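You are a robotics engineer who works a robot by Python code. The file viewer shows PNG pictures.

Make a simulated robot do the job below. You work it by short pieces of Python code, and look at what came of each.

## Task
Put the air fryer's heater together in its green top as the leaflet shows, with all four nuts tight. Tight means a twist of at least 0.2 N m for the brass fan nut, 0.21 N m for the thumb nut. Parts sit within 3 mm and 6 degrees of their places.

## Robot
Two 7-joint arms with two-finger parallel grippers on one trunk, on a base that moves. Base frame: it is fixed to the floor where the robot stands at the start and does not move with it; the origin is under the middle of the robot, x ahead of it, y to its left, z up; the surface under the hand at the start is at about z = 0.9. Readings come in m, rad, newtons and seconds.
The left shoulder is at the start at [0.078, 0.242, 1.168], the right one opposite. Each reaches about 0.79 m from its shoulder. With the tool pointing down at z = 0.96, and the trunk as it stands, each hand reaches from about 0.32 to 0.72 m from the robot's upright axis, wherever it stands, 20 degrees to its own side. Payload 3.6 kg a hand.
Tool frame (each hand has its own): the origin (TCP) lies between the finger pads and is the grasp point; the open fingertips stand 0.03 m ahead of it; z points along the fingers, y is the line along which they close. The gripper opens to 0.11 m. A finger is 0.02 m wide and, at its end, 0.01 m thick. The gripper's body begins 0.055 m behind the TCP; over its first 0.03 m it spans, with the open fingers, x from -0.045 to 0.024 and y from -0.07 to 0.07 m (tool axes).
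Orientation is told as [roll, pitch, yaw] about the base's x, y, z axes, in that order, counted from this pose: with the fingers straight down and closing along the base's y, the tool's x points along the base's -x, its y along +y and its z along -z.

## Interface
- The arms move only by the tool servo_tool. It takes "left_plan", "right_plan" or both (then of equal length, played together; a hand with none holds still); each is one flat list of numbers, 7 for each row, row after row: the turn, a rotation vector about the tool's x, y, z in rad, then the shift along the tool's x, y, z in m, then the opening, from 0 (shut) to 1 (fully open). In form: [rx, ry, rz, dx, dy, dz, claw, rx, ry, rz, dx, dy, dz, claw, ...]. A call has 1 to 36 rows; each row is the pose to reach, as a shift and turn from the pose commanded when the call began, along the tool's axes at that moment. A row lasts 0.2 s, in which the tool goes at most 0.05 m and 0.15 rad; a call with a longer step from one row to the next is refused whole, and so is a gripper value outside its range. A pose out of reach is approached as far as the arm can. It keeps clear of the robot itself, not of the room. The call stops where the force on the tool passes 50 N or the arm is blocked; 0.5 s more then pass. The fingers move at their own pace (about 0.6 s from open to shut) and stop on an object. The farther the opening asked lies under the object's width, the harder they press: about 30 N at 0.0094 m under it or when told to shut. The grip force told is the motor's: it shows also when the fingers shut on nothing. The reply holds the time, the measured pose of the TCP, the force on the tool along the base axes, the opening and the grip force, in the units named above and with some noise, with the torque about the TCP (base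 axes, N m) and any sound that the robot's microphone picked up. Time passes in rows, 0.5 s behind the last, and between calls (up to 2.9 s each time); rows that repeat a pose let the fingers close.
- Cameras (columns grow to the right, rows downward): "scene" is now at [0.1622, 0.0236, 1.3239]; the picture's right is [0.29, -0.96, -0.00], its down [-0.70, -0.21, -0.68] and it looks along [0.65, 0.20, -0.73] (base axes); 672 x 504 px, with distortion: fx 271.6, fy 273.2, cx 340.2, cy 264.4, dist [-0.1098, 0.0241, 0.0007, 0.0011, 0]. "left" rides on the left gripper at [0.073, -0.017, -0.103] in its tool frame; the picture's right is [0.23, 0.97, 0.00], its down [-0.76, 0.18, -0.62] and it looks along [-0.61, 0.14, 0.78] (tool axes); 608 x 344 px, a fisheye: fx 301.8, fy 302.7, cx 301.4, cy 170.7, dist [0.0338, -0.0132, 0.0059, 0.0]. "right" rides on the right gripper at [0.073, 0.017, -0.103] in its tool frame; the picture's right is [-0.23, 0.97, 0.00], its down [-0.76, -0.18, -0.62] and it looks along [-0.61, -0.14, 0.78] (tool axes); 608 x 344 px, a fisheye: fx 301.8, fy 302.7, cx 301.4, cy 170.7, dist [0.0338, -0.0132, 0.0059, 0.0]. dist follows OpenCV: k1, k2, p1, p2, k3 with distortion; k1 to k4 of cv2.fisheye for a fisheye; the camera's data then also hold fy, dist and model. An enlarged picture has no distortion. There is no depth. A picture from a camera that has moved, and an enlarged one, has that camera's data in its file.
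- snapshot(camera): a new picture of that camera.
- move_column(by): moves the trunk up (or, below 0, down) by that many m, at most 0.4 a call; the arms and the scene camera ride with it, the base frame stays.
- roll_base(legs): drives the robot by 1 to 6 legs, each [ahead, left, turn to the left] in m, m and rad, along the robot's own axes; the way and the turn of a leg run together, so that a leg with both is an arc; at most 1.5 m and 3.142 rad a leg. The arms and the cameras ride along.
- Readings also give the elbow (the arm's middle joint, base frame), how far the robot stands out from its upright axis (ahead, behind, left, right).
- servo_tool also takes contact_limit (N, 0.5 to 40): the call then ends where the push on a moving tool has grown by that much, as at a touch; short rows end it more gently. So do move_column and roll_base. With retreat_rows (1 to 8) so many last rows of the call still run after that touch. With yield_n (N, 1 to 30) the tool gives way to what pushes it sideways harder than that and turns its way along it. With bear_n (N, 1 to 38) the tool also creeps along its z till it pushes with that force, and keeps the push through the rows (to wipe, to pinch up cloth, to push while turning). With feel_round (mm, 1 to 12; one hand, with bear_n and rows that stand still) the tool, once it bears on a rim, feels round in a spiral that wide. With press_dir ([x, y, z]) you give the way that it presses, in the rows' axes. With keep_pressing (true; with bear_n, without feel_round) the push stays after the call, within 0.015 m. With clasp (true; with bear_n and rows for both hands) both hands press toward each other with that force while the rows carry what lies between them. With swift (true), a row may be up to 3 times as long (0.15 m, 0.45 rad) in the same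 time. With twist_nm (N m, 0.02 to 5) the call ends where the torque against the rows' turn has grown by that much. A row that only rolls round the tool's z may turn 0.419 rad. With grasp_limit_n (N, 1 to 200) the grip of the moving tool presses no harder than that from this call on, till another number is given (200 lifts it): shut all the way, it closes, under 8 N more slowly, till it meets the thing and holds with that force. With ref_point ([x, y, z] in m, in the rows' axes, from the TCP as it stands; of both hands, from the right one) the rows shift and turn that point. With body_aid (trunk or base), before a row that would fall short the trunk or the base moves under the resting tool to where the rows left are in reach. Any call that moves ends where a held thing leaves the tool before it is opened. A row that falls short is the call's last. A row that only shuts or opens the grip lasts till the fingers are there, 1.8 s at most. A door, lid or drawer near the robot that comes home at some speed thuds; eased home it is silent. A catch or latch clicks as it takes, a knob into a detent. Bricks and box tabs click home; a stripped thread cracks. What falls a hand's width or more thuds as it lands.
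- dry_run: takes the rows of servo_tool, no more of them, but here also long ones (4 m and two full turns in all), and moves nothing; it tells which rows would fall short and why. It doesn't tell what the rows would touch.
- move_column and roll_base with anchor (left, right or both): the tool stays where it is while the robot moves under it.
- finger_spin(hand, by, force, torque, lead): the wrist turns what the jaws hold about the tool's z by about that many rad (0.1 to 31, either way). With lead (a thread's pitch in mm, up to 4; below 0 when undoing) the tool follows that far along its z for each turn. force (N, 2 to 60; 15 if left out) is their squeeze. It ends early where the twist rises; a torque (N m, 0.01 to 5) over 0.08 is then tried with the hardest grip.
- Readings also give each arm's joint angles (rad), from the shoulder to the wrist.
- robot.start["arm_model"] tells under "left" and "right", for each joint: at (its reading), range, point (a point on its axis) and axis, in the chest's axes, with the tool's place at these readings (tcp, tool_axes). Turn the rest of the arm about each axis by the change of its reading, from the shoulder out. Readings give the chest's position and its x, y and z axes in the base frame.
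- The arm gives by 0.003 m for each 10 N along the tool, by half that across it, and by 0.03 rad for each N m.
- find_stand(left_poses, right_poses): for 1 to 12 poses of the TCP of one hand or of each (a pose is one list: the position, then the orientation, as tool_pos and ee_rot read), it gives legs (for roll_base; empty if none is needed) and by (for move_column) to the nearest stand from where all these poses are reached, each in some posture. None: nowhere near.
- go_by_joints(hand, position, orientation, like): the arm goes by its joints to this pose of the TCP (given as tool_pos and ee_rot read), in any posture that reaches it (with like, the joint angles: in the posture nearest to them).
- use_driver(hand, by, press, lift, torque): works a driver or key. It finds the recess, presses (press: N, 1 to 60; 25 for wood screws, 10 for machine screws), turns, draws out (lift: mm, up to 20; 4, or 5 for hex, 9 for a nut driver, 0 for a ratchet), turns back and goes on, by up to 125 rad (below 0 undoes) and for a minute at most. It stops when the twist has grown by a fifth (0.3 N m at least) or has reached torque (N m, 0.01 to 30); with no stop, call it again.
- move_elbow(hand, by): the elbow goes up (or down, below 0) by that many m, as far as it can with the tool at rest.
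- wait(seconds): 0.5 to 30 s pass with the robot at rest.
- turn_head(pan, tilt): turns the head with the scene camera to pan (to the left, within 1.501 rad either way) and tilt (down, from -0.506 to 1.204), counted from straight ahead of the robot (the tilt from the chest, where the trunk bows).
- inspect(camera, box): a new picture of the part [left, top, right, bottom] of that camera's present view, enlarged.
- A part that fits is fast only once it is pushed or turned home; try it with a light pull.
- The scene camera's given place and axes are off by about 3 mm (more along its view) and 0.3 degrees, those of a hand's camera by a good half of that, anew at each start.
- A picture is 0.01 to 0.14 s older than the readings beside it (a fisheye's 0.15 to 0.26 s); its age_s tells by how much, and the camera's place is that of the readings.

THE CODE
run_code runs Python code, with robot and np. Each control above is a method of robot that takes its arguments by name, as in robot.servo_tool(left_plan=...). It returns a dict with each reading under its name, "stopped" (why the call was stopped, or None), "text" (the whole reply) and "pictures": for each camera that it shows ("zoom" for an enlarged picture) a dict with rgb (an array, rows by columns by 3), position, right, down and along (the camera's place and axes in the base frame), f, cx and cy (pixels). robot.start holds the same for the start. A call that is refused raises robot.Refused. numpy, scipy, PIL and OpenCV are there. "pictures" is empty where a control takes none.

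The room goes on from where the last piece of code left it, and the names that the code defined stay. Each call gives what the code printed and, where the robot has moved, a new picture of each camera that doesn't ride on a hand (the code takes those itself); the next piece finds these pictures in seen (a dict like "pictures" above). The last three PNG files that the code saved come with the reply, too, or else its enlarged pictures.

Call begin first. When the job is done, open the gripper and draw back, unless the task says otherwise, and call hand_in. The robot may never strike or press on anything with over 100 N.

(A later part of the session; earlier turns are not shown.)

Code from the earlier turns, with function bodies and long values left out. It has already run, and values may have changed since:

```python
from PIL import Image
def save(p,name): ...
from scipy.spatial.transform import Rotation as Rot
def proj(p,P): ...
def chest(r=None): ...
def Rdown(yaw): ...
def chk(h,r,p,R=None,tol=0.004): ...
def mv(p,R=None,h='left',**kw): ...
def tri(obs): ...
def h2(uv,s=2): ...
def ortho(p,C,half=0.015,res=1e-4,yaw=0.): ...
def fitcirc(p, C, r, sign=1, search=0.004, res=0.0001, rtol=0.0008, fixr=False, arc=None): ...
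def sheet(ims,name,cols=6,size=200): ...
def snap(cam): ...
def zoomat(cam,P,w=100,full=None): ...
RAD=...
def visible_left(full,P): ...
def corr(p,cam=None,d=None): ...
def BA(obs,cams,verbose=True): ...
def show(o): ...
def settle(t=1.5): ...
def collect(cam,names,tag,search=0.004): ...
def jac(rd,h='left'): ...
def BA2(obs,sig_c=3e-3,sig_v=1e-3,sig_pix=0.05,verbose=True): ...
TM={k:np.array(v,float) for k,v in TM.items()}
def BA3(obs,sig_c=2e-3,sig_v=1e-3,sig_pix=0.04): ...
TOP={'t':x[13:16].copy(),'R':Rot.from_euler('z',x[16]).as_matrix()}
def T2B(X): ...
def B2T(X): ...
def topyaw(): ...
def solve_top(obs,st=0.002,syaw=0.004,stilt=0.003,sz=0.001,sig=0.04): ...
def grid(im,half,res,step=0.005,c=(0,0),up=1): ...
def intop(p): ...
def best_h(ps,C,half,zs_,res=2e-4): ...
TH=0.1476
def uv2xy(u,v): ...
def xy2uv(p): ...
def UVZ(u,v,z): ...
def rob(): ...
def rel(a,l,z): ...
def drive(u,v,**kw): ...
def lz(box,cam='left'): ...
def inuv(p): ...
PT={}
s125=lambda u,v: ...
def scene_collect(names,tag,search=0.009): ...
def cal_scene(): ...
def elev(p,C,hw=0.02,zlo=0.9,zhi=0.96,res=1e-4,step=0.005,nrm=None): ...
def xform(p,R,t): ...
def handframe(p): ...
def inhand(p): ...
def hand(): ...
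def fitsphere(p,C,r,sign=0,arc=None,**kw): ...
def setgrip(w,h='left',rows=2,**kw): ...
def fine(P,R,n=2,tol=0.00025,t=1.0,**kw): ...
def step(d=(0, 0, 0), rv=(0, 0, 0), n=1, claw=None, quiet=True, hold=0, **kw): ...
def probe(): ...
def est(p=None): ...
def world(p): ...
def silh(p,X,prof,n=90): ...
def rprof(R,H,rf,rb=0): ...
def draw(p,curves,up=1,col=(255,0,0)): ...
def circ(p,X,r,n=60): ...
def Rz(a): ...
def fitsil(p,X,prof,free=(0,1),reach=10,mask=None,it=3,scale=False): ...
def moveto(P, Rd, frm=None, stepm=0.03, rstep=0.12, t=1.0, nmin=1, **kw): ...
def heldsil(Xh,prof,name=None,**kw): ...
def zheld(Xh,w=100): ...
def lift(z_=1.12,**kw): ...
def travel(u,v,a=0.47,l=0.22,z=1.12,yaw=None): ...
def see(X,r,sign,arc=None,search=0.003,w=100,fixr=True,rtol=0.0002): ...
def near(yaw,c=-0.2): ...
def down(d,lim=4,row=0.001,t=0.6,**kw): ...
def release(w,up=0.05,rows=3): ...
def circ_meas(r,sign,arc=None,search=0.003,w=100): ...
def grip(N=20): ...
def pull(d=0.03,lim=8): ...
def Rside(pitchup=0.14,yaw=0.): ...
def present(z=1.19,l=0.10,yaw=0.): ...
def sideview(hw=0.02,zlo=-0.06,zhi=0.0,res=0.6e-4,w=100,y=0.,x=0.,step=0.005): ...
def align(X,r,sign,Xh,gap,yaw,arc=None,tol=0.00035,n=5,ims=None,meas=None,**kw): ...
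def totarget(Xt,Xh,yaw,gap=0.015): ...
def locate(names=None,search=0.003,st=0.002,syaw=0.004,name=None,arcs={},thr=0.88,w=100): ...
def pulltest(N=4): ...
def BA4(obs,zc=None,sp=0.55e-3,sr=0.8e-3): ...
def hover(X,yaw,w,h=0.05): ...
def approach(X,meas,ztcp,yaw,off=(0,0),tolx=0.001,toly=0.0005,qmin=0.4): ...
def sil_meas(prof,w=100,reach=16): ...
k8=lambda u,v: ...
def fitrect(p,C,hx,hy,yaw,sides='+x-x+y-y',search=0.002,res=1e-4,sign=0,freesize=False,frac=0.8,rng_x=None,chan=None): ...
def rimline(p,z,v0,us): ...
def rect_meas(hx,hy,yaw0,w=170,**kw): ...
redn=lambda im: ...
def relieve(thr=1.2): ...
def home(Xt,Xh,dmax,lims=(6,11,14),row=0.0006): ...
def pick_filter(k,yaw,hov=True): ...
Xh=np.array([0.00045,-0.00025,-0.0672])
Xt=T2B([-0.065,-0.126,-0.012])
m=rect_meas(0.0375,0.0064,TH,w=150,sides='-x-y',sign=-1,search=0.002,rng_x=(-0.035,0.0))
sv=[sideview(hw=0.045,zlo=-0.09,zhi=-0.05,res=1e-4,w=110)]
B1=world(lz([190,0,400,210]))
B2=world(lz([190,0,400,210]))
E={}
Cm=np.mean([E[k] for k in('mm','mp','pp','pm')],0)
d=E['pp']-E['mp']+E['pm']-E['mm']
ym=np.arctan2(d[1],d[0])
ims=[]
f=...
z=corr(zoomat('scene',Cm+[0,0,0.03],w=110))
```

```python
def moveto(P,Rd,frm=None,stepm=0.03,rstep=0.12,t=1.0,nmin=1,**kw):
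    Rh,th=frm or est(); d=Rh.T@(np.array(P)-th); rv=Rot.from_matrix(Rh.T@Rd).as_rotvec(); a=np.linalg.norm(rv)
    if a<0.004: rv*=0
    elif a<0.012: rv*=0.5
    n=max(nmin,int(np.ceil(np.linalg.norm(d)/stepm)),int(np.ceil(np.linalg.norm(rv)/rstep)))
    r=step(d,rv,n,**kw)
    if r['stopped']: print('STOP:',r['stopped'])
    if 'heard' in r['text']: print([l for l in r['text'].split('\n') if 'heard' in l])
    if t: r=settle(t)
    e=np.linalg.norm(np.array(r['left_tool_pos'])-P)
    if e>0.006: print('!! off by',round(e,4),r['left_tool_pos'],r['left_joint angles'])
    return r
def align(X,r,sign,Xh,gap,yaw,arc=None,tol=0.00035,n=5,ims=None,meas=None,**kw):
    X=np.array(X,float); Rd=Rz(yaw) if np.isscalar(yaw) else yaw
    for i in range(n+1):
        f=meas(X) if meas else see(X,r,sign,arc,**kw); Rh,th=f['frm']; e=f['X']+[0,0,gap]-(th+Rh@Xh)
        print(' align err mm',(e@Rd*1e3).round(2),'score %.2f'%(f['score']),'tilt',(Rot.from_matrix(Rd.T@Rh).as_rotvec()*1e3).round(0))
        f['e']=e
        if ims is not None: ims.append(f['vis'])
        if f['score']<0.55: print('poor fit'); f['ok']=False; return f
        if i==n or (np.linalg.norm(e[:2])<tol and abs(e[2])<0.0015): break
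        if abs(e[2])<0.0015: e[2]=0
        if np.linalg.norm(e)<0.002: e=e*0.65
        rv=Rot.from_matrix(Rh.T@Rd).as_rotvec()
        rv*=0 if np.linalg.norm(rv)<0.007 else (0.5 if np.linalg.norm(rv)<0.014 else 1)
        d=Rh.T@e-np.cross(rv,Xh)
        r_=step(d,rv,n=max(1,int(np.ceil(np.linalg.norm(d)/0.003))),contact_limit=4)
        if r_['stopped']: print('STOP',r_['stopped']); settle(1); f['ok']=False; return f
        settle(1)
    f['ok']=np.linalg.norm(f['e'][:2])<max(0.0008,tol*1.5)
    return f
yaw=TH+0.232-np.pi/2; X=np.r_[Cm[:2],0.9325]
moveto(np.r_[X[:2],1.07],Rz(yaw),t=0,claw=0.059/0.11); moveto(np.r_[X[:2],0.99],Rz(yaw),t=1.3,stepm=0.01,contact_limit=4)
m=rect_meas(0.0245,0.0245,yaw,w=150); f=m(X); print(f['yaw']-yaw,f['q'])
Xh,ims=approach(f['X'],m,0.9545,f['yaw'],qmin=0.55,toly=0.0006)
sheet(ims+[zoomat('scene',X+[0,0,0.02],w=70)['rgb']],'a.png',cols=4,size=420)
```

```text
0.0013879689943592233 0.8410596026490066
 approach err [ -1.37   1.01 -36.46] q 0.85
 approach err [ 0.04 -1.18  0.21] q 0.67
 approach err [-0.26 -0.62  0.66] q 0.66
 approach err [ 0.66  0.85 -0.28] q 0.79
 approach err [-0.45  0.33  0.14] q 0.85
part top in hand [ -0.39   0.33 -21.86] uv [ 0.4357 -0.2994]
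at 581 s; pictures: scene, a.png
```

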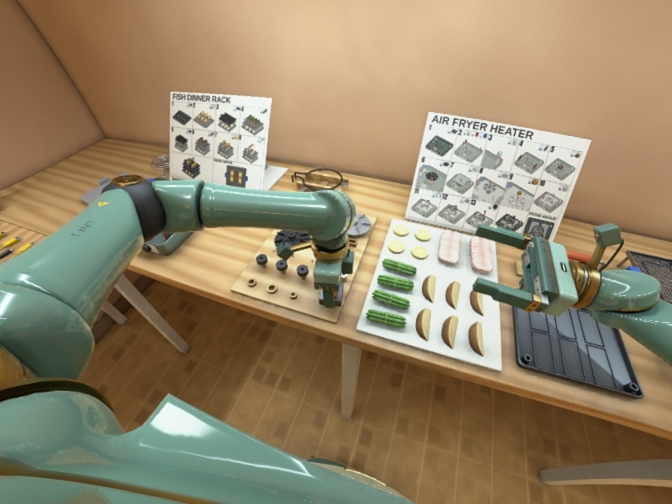

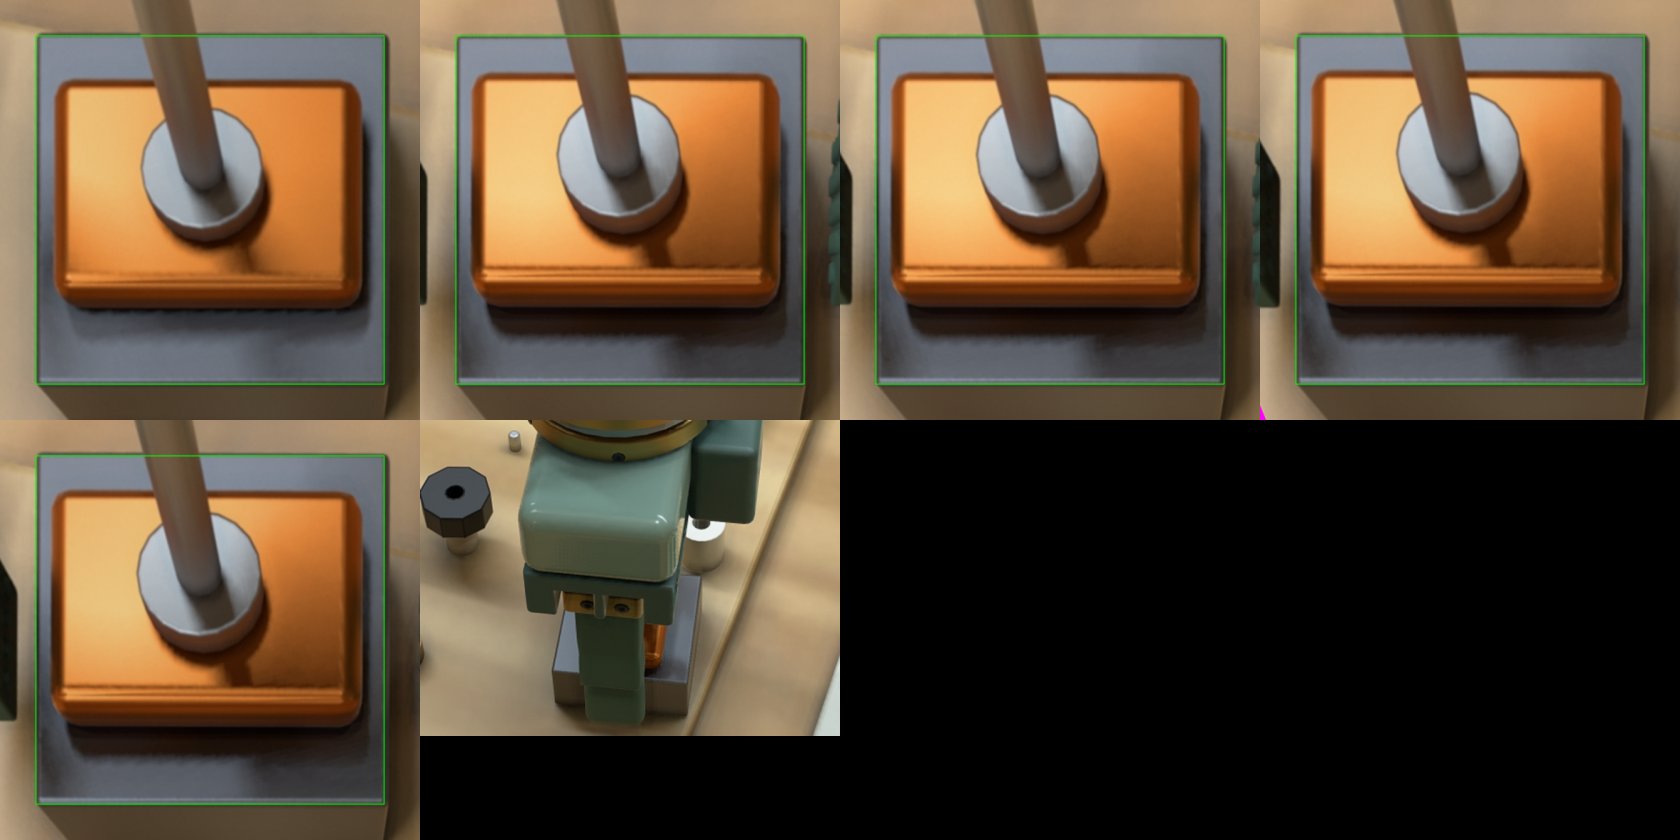

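```python
grip(30); r=pull(0.012)
zp=zheld(Xh,150); f2=fitrect(zp,Xh,0.0245,0.0245,0.,sides='+x-x+y-y',freesize=True); print(f2['X']*1e3,f2['yaw'],f2['hx'],f2['hy'],f2['score'])
if r['left_grip_width']>0.045:
    lift(1.12,stepm=0.015); present(z=1.17); Image.fromarray(sideview(hw=0.035,zlo=-0.055,zhi=0.0,res=0.7e-4,w=110)).save('b.png')
    zp=zheld(Xh,150); f3=fitrect(zp,Xh,0.0245,0.0245,0.,sides='+x-x+y-y',freesize=True); print(f3['X']*1e3,f3['yaw'],f3['hx'],f3['hy'],f3['score'])
    sheet([f2['vis'],f3['vis']],'a.png',cols=2,size=500)
```

```text
grip w 0.0498 N 30.3 F [-0.85, -0.27, 0.23] M [0.0, -0.01, 0.01]
lift None [] w 0.0498 F [0.01, 0.17, -4.09] M [-0.04, 0.0, 0.01]
[ -0.3240626    0.15067164 -21.8565722 ] 0.0032465514478861174 0.02472288702053581 0.02451459930811784 0.9562043795620438
[  0.07270626  -0.45696253 -21.8565722 ] 0.001695453371854944 0.024317752269735437 0.02459692672851431 0.8346456692913385
at 592 s; pictures: scene, b.png, a.png
```

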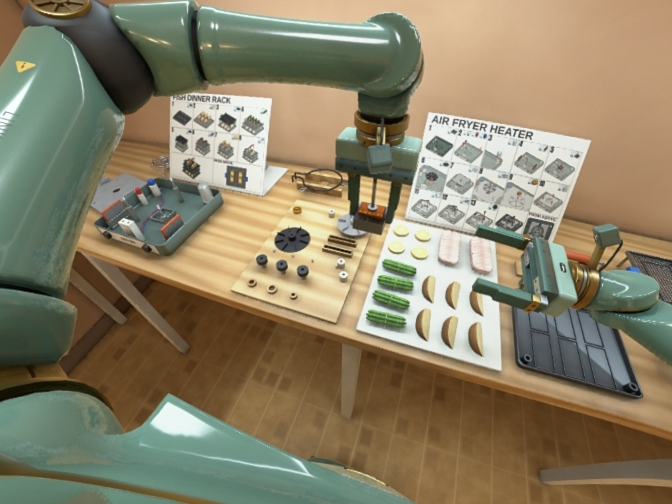

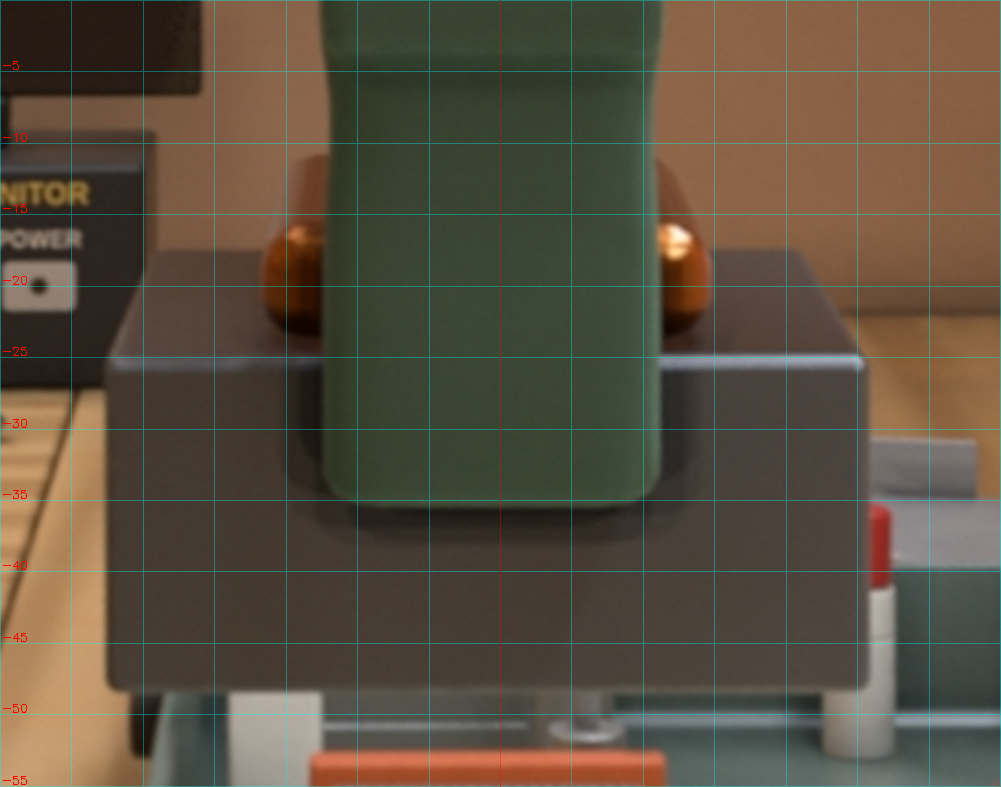

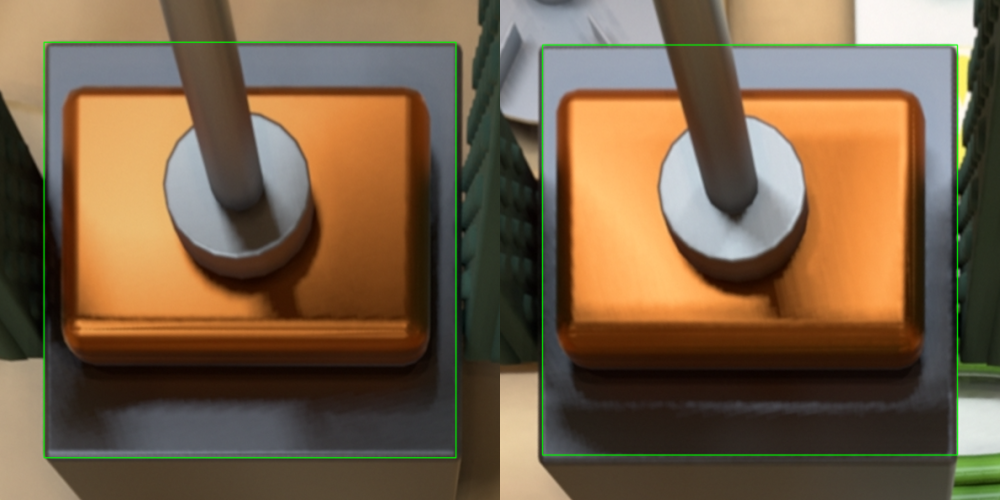

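```python
travel(0.03,0.10,yaw=TH,z=1.14)
Xh=np.array([-0.0003,-0.0002,-0.043]); Xt=T2B([0,0,-0.0305])
moveto(Xt+[0,0,0.16]-Rz(TH)@Xh,Rz(TH),t=0)
totarget(Xt,Xh,TH,gap=0.03)
m=rect_meas(0.0283,0.0283,TH,w=150,sides='-x-y+y',sign=-1,search=0.002,rng_x=(-0.028,-0.018))
f=m(Xt); print(B2T(f['X']),f['yaw']-TH,f['q'])
sheet([f['vis'],zoomat('left',Xt,w=150)['rgb']],'a.png',cols=2,size=700)
Image.fromarray(sideview(hw=0.045,zlo=-0.11,zhi=-0.02,res=1e-4,w=100)).save('b.png')
```

```text
drive -> [0.0323 0.0945] 0.139 stands out [0.528, 0.318, 0.51, 0.545]
left pos [0.4513, 0.383, 1.1409] rot [0.002, -0.001, 0.151] F [0.8, -0.5, -3.4] M [-0.01, -0.01, -0.03] w 0.0498 gf 30.3
[ 6.13635733e-04 -2.41644888e-06 -3.05000000e-02] 0.011594119518026608 0.9384615384615385
at 601 s; pictures: scene, a.png, b.png
```

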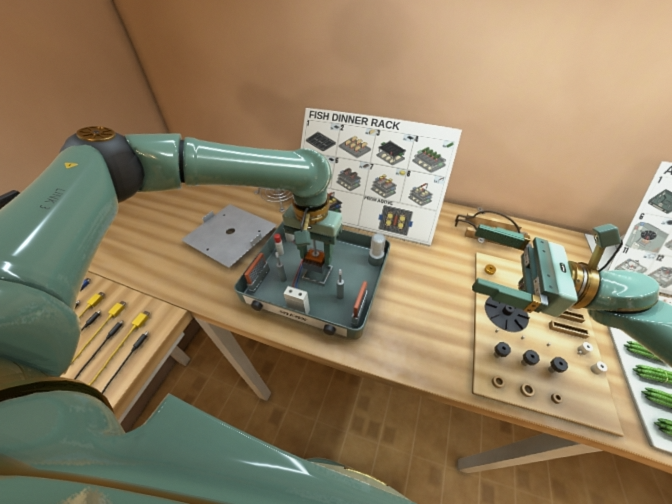

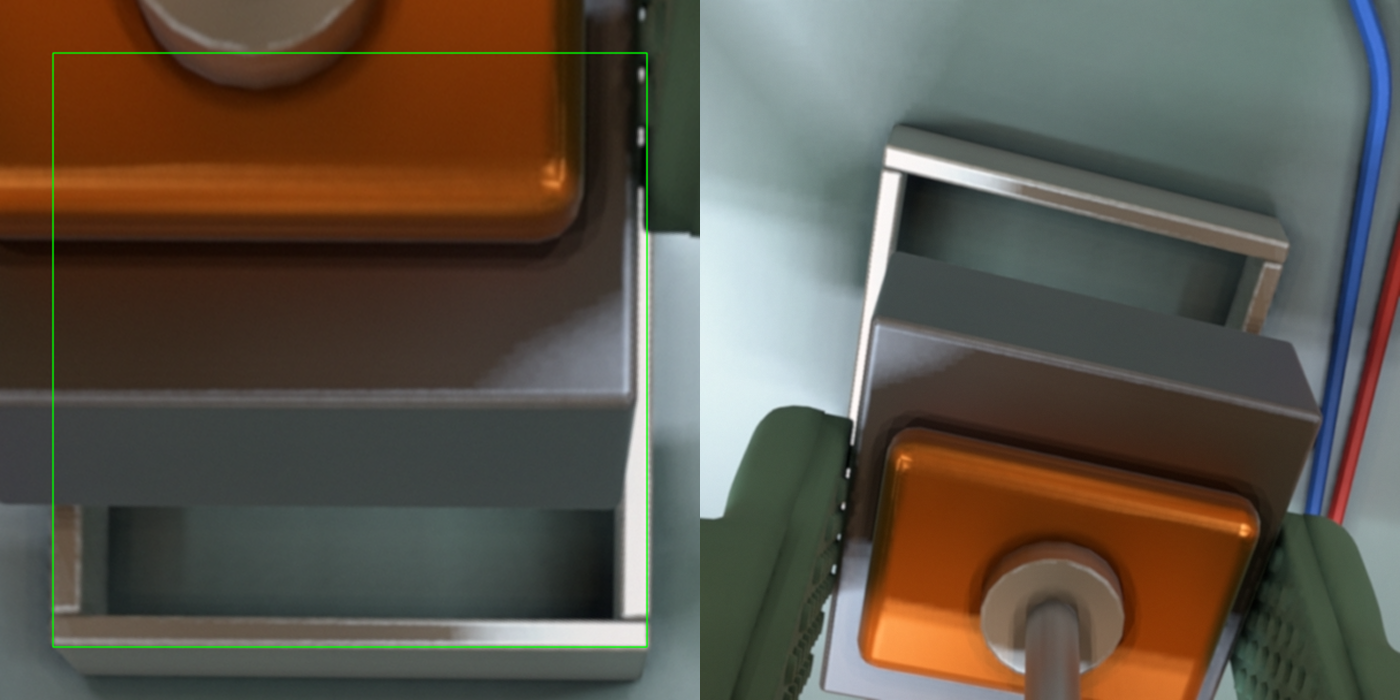

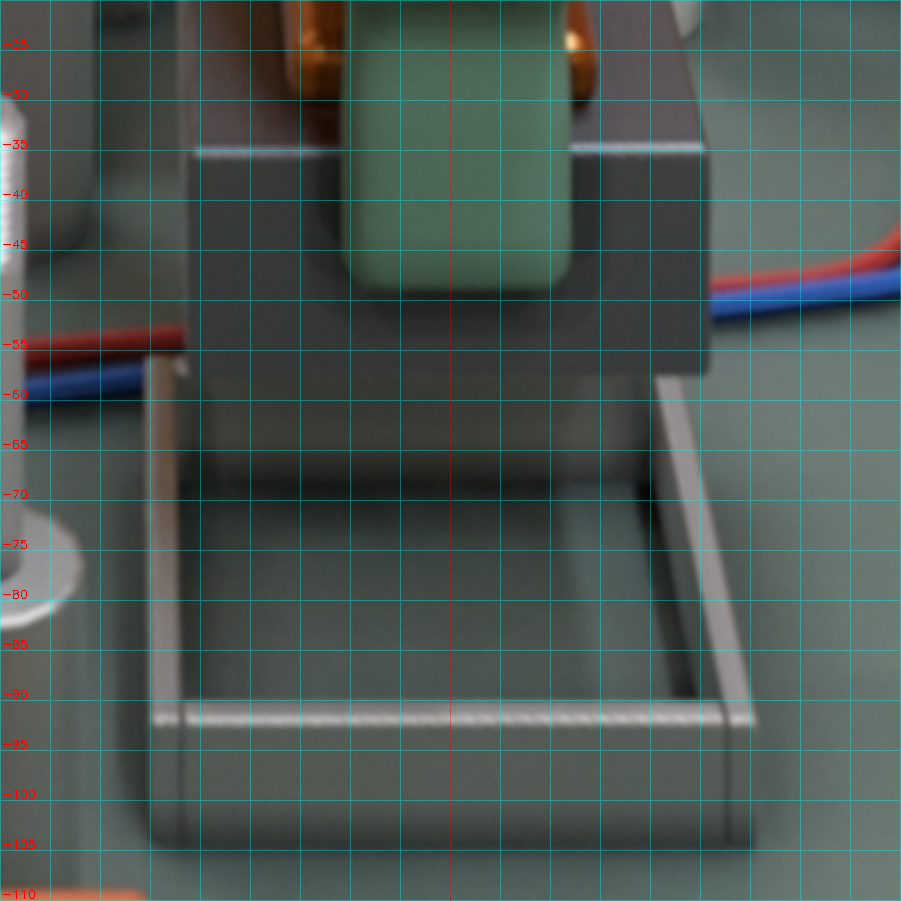

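```python
ims=[]; f=align(Xt,0,0,Xh,0.012,TH+0.006,meas=m,ims=ims,n=3,tol=0.0005)
if f['ok']:
    r=down(0.017,lim=3)
    print('depth',Xt[2]-(est()[1][2]+Xh[2]))
    if Xt[2]-(est()[1][2]+Xh[2])>0.003: ok=home(Xt,Xh,0.012,lims=(8,14))
sheet(ims+[zoomat('left',Xt,w=150)['rgb']],'a.png',cols=5,size=330)
sheet([sideview(hw=0.04,zlo=-0.07,zhi=-0.01,res=1e-4,w=100),zoomat('scene',Xt+[0,0,0.01],w=60)['rgb']],'b.png',cols=2,size=801)
```

```text
align err mm [  0.02  -0.47 -17.99] score 0.92 tilt [-0. -2. -2.]
 align err mm [-0.72 -0.06 -0.53] score 0.86 tilt [-1. -2. -3.]
 align err mm [-0.    0.64 -0.31] score 0.92 tilt [-0. -1. -3.]
 align err mm [ 0.02  0.64 -0.3 ] score 0.92 tilt [-0. -1. -3.]
down: stop= stopped in row 14 (left hand): the force on the tool changed by as much as was asked; the commanded pose now lies on the row's line, as far along as the tool got [] | z 0.9614 F [-0.35, 0.08, -4.31] M [-0.03, -0.01, -0.01] w 0.0498
depth -0.00037208556580559105
at 611 s; pictures: scene, a.png, b.png
```

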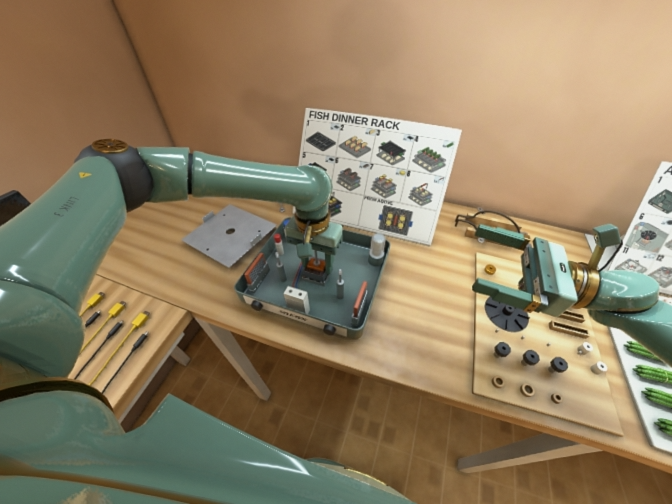

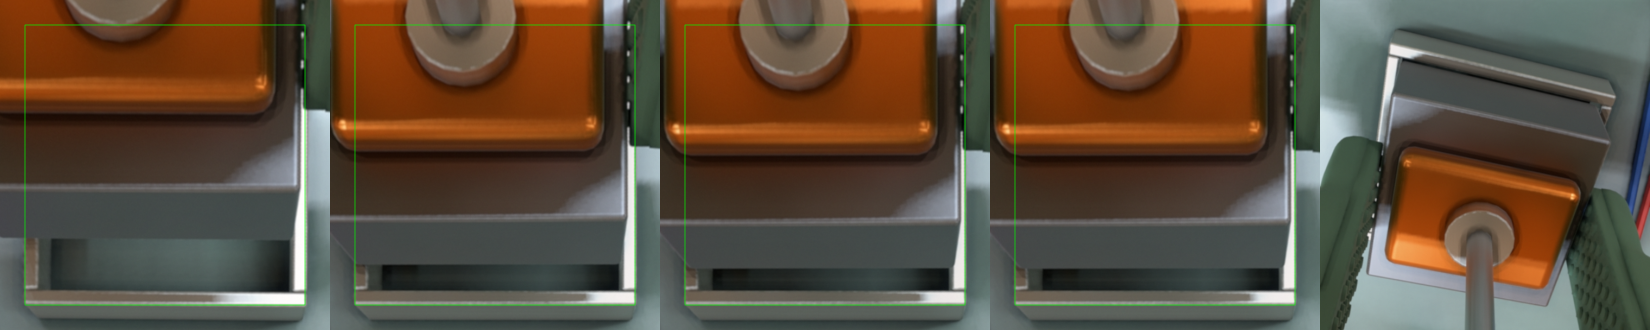

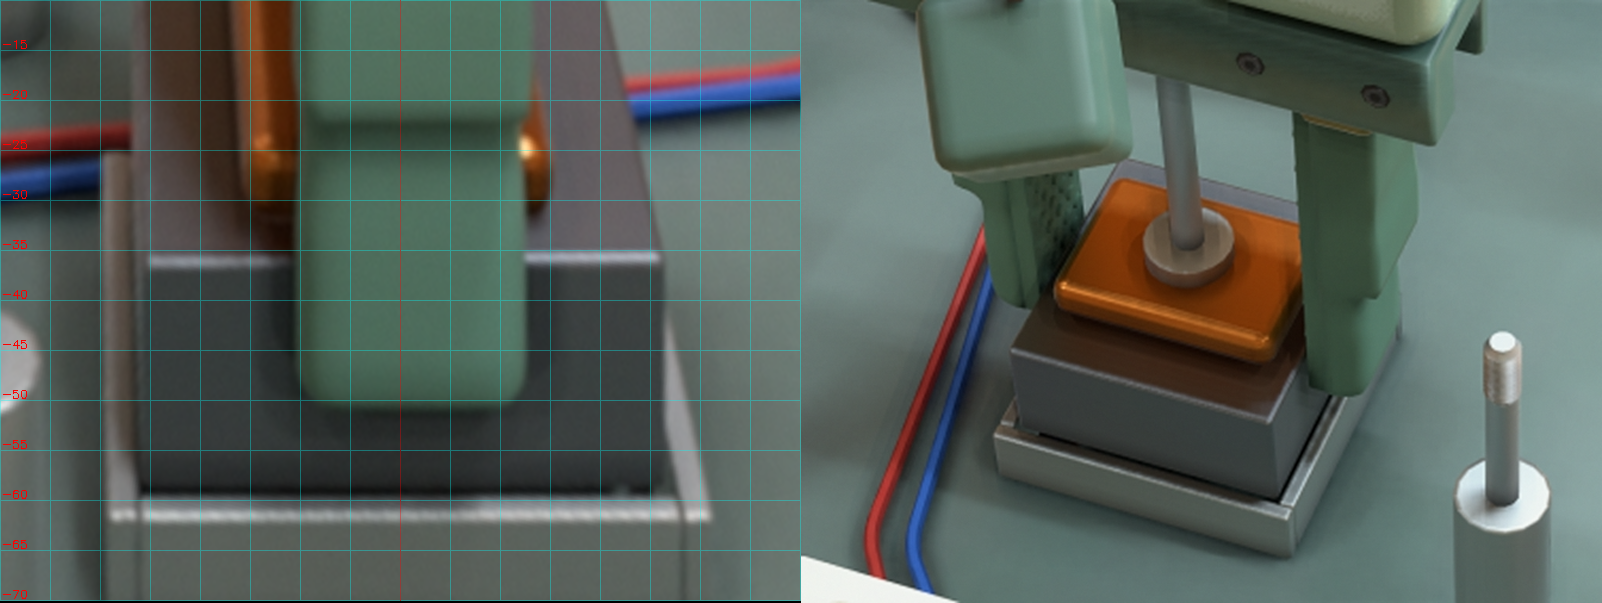

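```python
zq=zheld([-0.02,0,-0.04],110)
im=ortho(zq,[-0.005,0,-0.043],0.034,0.7e-4); Image.fromarray(grid(im,0.034,0.7e-4,0.005,[-0.005,0])).save('a.png')
```

```text
at 611 s; pictures: a.png
```

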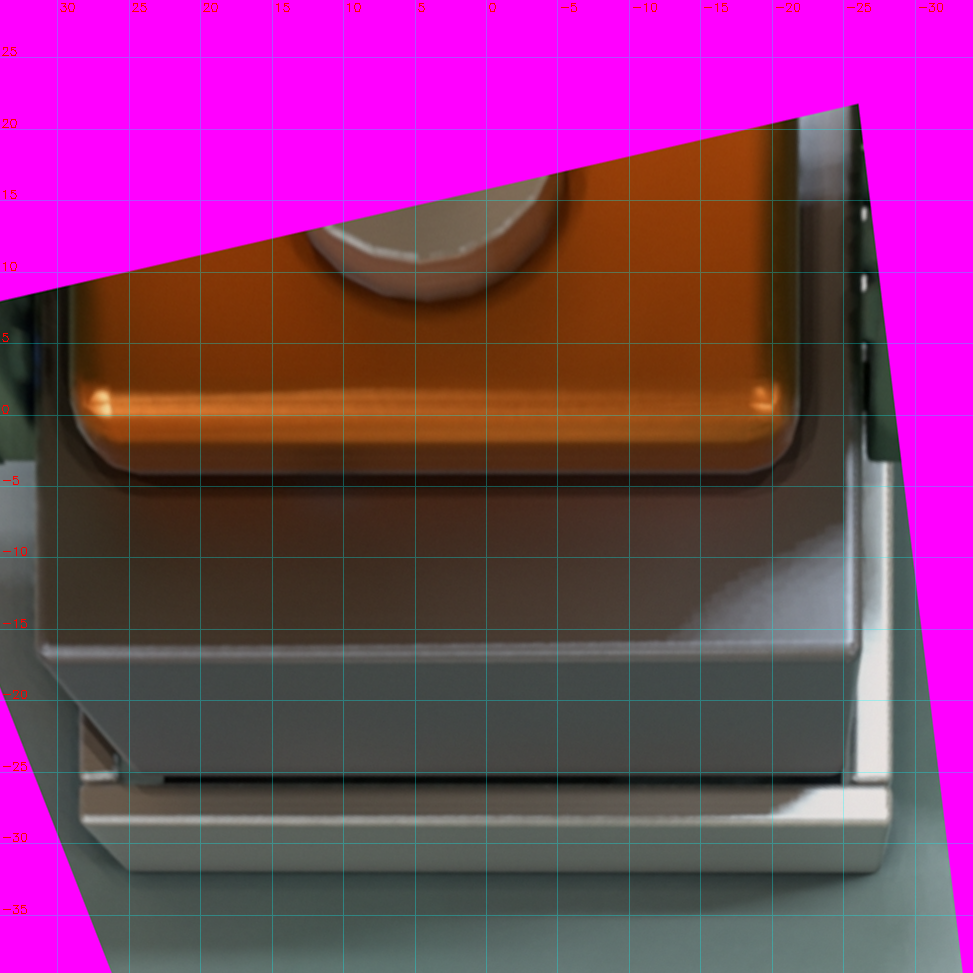

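```python
step([0.0004,0.0004,0.0005]); settle(0.6)
r=down(0.006,lim=3,row=0.0005); dep=Xt[2]-(est()[1][2]+Xh[2]); print('depth',dep)
if dep>0.003: ok=home(Xt,Xh,0.012,lims=(8,14))
zq=zheld([-0.02,0,-0.04],110); zz=-0.043+(Xt[2]-(est()[1][2]+Xh[2]))
im=ortho(zq,[-0.005,0,zz],0.034,1e-4); Image.fromarray(grid(im,0.034,1e-4,0.005,[-0.005,0])).save('a.png')
sheet([sideview(hw=0.04,zlo=-0.07,zhi=-0.01,res=1e-4,w=100),zoomat('scene',Xt+[0,0,0.01],w=60)['rgb']],'b.png',cols=2,size=801)
```

```text
down: stop= None [] | z 0.9566 F [0.02, -0.25, -4.13] M [-0.01, -0.01, 0.02] w 0.0498
depth 0.004371527950024046
down: stop= stopped in row 19 (left hand): the force on the tool changed by as much as was asked; the commanded pose now lies on the row's line, as far along as the tool got [] | z 0.9502 F [-0.25, -0.31, -3.6] M [-0.03, 0.0, 0.01] w 0.0498
 depth 0.0108
down: stop= stopped in row 10 (left hand): the force on the tool changed by as much as was asked; the commanded pose now lies on the row's line, as far along as the tool got [] | z 0.9501 F [0.23, 0.43, -1.32] M [0.05, 0.06, -0.01] w 0.0498
 depth 0.0109
at 623 s; pictures: scene, a.png, b.png
```

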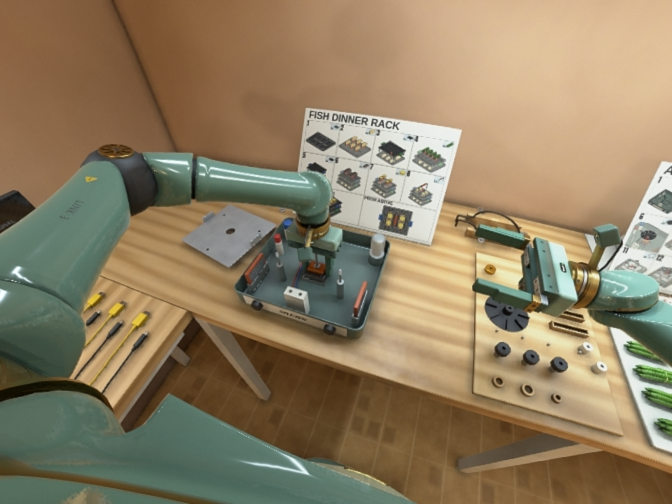

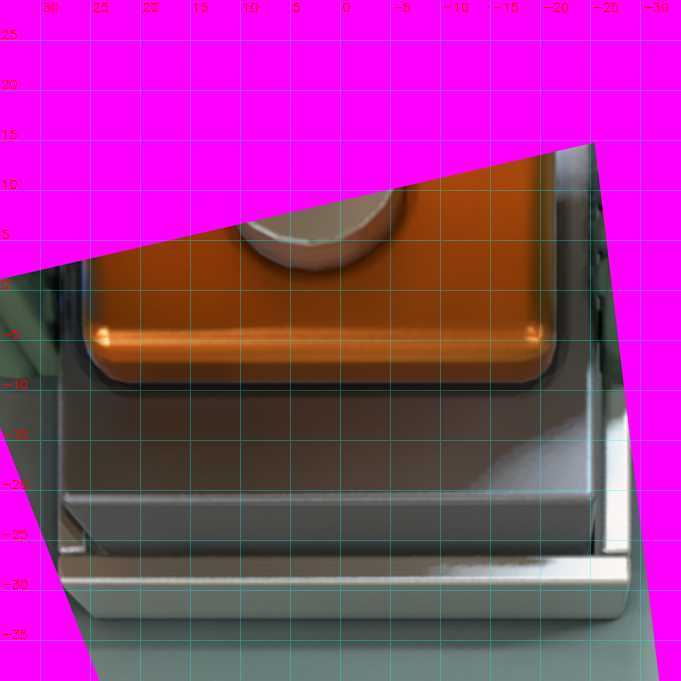

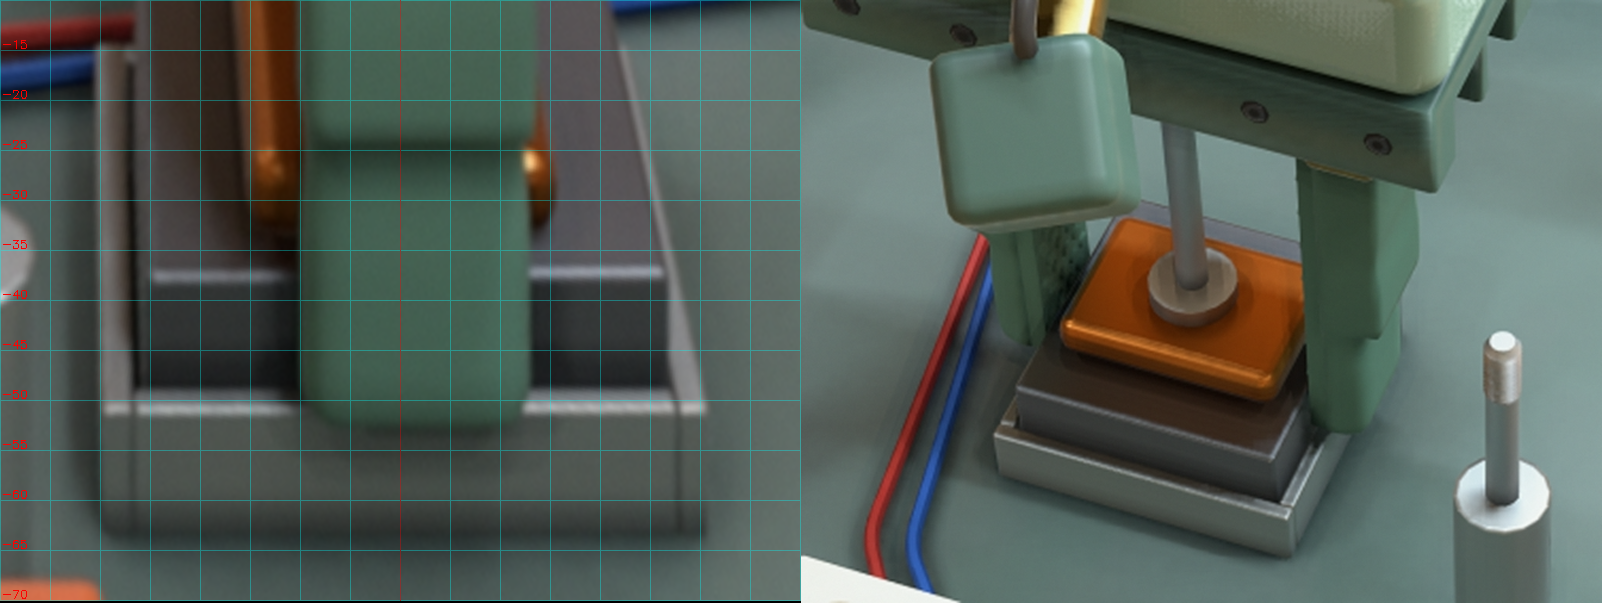

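```python
release(0.062,up=0.09); 
moveto(T2B([-0.07,0.0,0.19]),Rz(TH),t=1.5,claw=1.0)
names=['tL','tR','tipB','tipL','tipR']
L=locate(names,name='b.png')
def relfix(L):
    return lambda X:(np.array(X)-L['t'])@L['R']
Xs=T2B([0,0,0.046]); fa=see(Xs,0.002,-1,fixr=False); pa=xform(fa['pic'],L['R'],L['t'])
moveto(T2B([0.0,0.06,0.17]),Rz(TH-1.4),t=1.5)
L2=locate(names); fb=see(Xs,0.002,-1,fixr=False); pb=xform(fb['pic'],L2['R'],L2['t'])
Xs_,e=tri([(pa,fa['uv']),(pb,fb['uv'])]); print('shaft tip in top',Xs_*1e3,e,fa['r'],fb['r'])
sheet([fa['vis'],fb['vis'],fa['pic']['rgb'],fb['pic']['rgb']],'a.png',cols=4,size=400)
```

```text
released None 0.0616 []
locate ['tL', 'tipL', 'tipR'] t [0.4827 0.3906 0.948 ] shift mm [-1.01 -0.2  -0.47] sdz 0.15 tilt/yaw mrad [ 1.1 -0.5  4.3] maxres 0.04
locate ['tL', 'tR', 'tipB', 'tipL', 'tipR'] t [0.4831 0.3908 0.9485] shift mm [-0.59  0.    0.01] sdz 0.08 tilt/yaw mrad [-0.3 -1.8  2. ] maxres 0.06
shaft tip in top [ 0.55466883  0.26579627 46.89329642] [0.0, 0.0] 0.002000554165973172 0.0020145022797826047
at 635 s; pictures: scene, b.png, a.png
```

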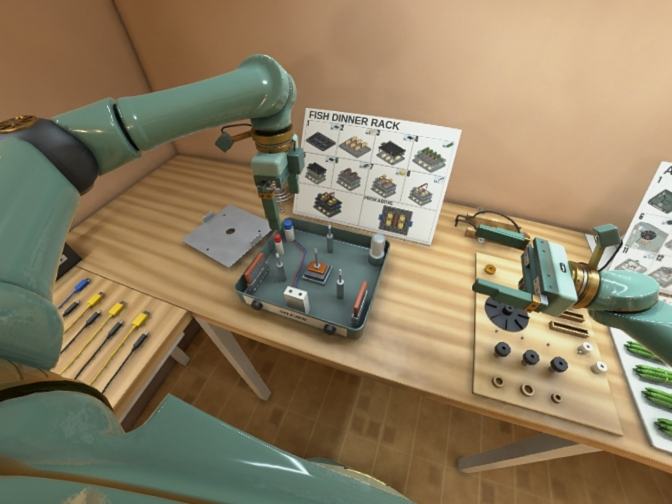

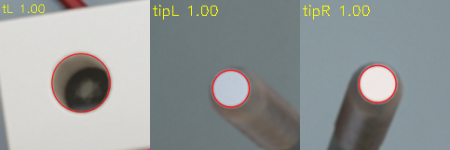

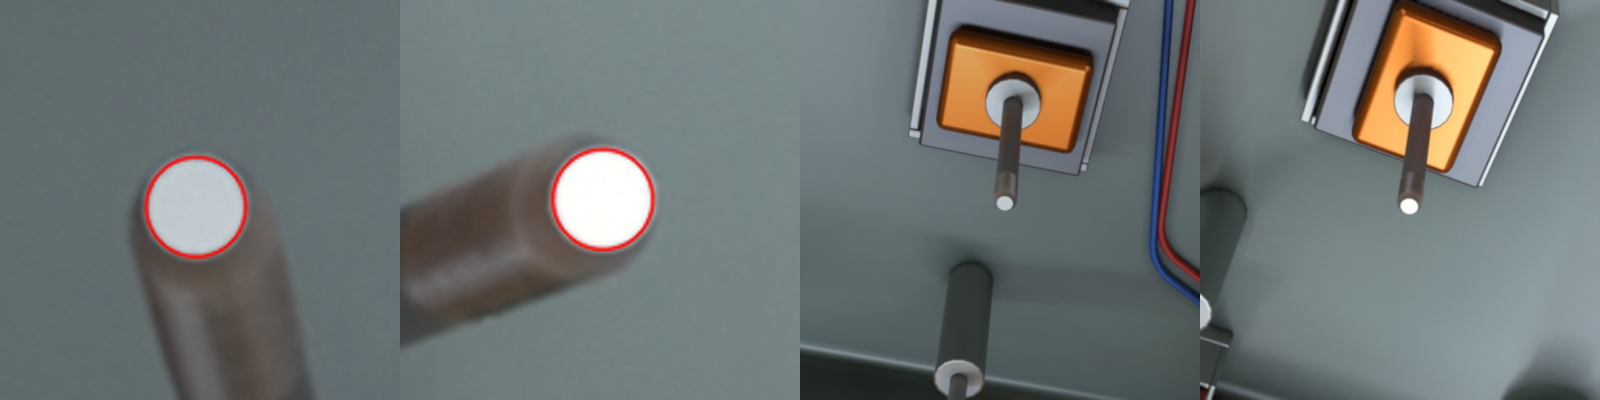

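```python
TOP['t']=np.array([0.4831,0.3907,0.9485]); TOP['R']=Rz(0.151); TM['shaft']=np.array([0.00055,0.00027,0.0469]); RAD['shaft']=(0.002,-1)
travel(0.03,-0.33,yaw=TH,z=1.13)
X=np.r_[PT['bfan'][:2],0.928]
moveto(X+[-0.02,0,0.10],Rz(TH),t=1.5)
B1=world(corr(zoomat('left',X,w=170)))
moveto(X+[0,0.02,0.10],Rz(TH-np.pi/2),t=1.5)
B2=world(corr(zoomat('left',X,w=170)))
fs=[fitcirc(p,X,0.010,0,search=0.003,rtol=0.0005) for p in (B1,B2)]
Xb,e=tri([(p,f['uv']) for p,f in zip((B1,B2),fs)]); print(Xb,xy2uv(Xb),e,[f['r'] for f in fs],[f['score'] for f in fs])
sheet([grid(ortho(p,np.r_[Xb[:2],0.921],0.05,1.3e-4,TH),0.05,1.3e-4,0.01) for p in (B1,B2)],'a.png',cols=2,size=771)
z=corr(zoomat('right',Xb,w=130)); Image.fromarray(elev(z,Xb,0.05,0.88,0.96,1e-4)).save('b.png')
```

```text
drive -> [ 0.0298 -0.3303] 0.143 stands out [0.528, 0.317, 0.509, 0.545]
left pos [0.5157, -0.0473, 1.1292] rot [-0.001, -0.006, 0.146] F [0.2, -0.5, -0.2] M [0.02, 0.02, 0.01] w 0.1101 gf 0.1
[ 0.58777366 -0.04360044  0.92836004] [ 0.57497065 -0.1295671 ] [0.26, 0.26] [np.float64(0.009876877047286384), np.float64(0.009892539977573098)] [np.float64(0.9472887154767062), np.float64(0.9228310981752446)]
at 649 s; pictures: scene, a.png, b.png
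```

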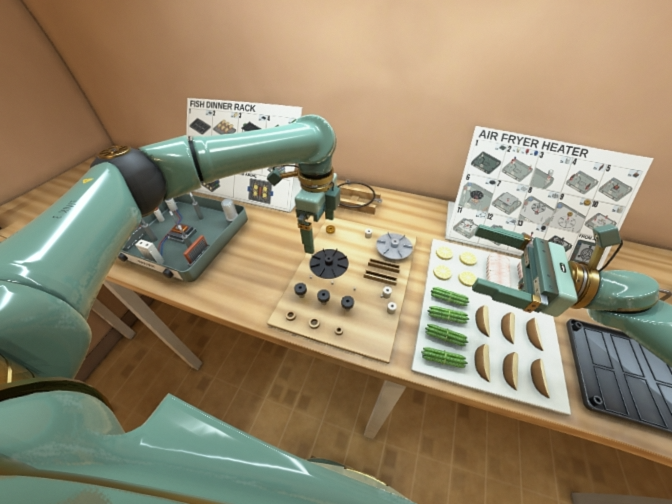

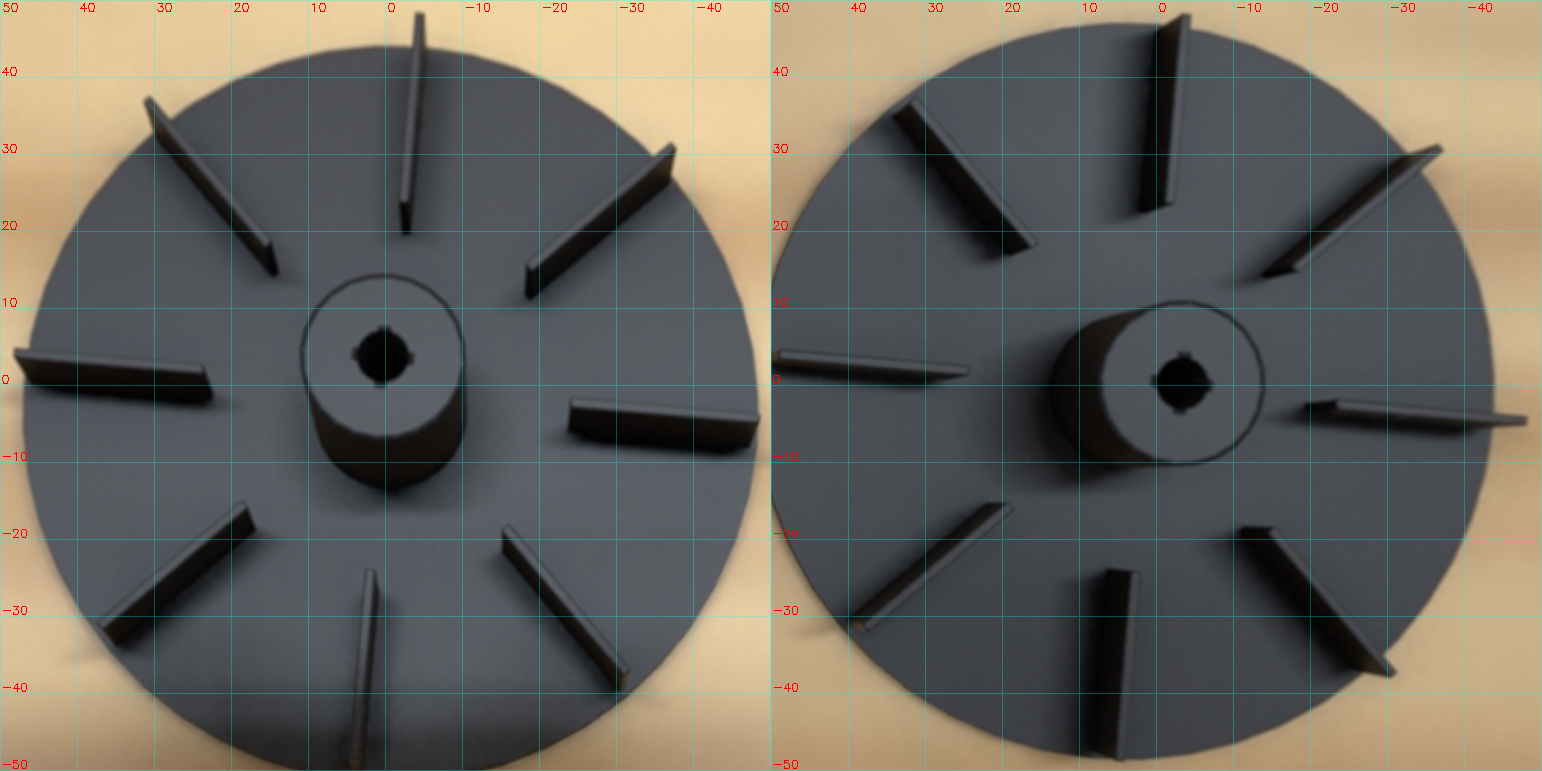

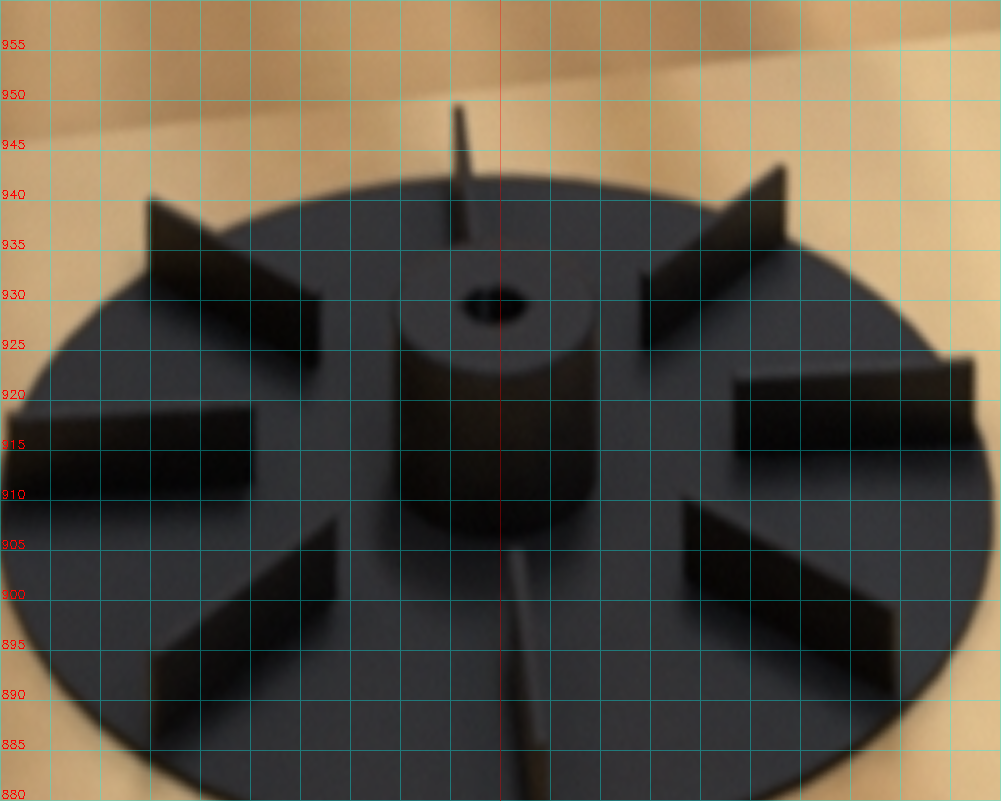

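```python
X=np.r_[Xb[:2],0.929]; yaw=TH-0.087
moveto(X+[0,0,0.09],Rz(yaw),t=0,claw=0.025/0.11); moveto(X+[0,0,0.036],Rz(yaw),t=1.2,stepm=0.01)
hubm=circ_meas(0.0099,0,arc=lambda e:np.abs(e@[np.cos(yaw),np.sin(yaw)])>0.45,search=0.002)
Xh,ims=approach(X,hubm,0.9635,yaw,tolx=0.0008,toly=0.0005,qmin=0.6)
if Xh is not None:
    Xh,i2=approach(X,hubm,0.949,yaw,tolx=0.001,toly=0.0006,qmin=0.6); ims+=i2
if Xh is not None:
    grip(25); pull(0.02)
    zp=zheld(Xh); f2=fitcirc(zp,Xh,0.0099,0,search=0.0015,rtol=0.0002,fixr=True,arc=lambda e:np.abs(e[:,0])>0.45); print(f2['X']*1e3,f2['score']); ims.append(f2['vis'])
    f3=fitcirc(zp,Xh,0.0034,1,search=0.0015,rtol=0.0002); print(f3['X']*1e3,f3['r'],f3['score']); ims.append(f3['vis'])
    lift(1.12,stepm=0.02); present(z=1.18); Image.fromarray(sideview(hw=0.052,zlo=-0.055,zhi=-0.01,res=0.8e-4,w=130)).save('b.png')
sheet(ims,'a.png',cols=6,size=270)
```

```text
approach err [ 0.74  0.23 -2.24] q 0.80
 approach err [0.14 0.08 0.81] q 0.83
part top in hand [  0.08   0.22 -33.69] uv [ 0.5753 -0.1298]
 approach err [  0.     0.35 -13.69] q 0.81
 approach err [ 0.44 -0.73 -1.28] q 0.85
 approach err [ 0.02 -0.34  0.47] q 0.82
part top in hand [  0.05  -0.38 -19.53] uv [ 0.5757 -0.1296]
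grip w 0.0197 N 23.6 F [0.01, 0.27, 1.06] M [0.01, 0.02, 0.01]
lift None [] w 0.0197 F [-0.25, 0.27, -0.33] M [0.02, 0.0, -0.04]
[  0.06583589  -0.15527846 -19.53214395] 0.8047261283078798
[ -0.27566333  -0.1910304  -19.53214395] 0.0033344092683329934 0.8647471827440296
at 669 s; pictures: scene, b.png, a.png
```

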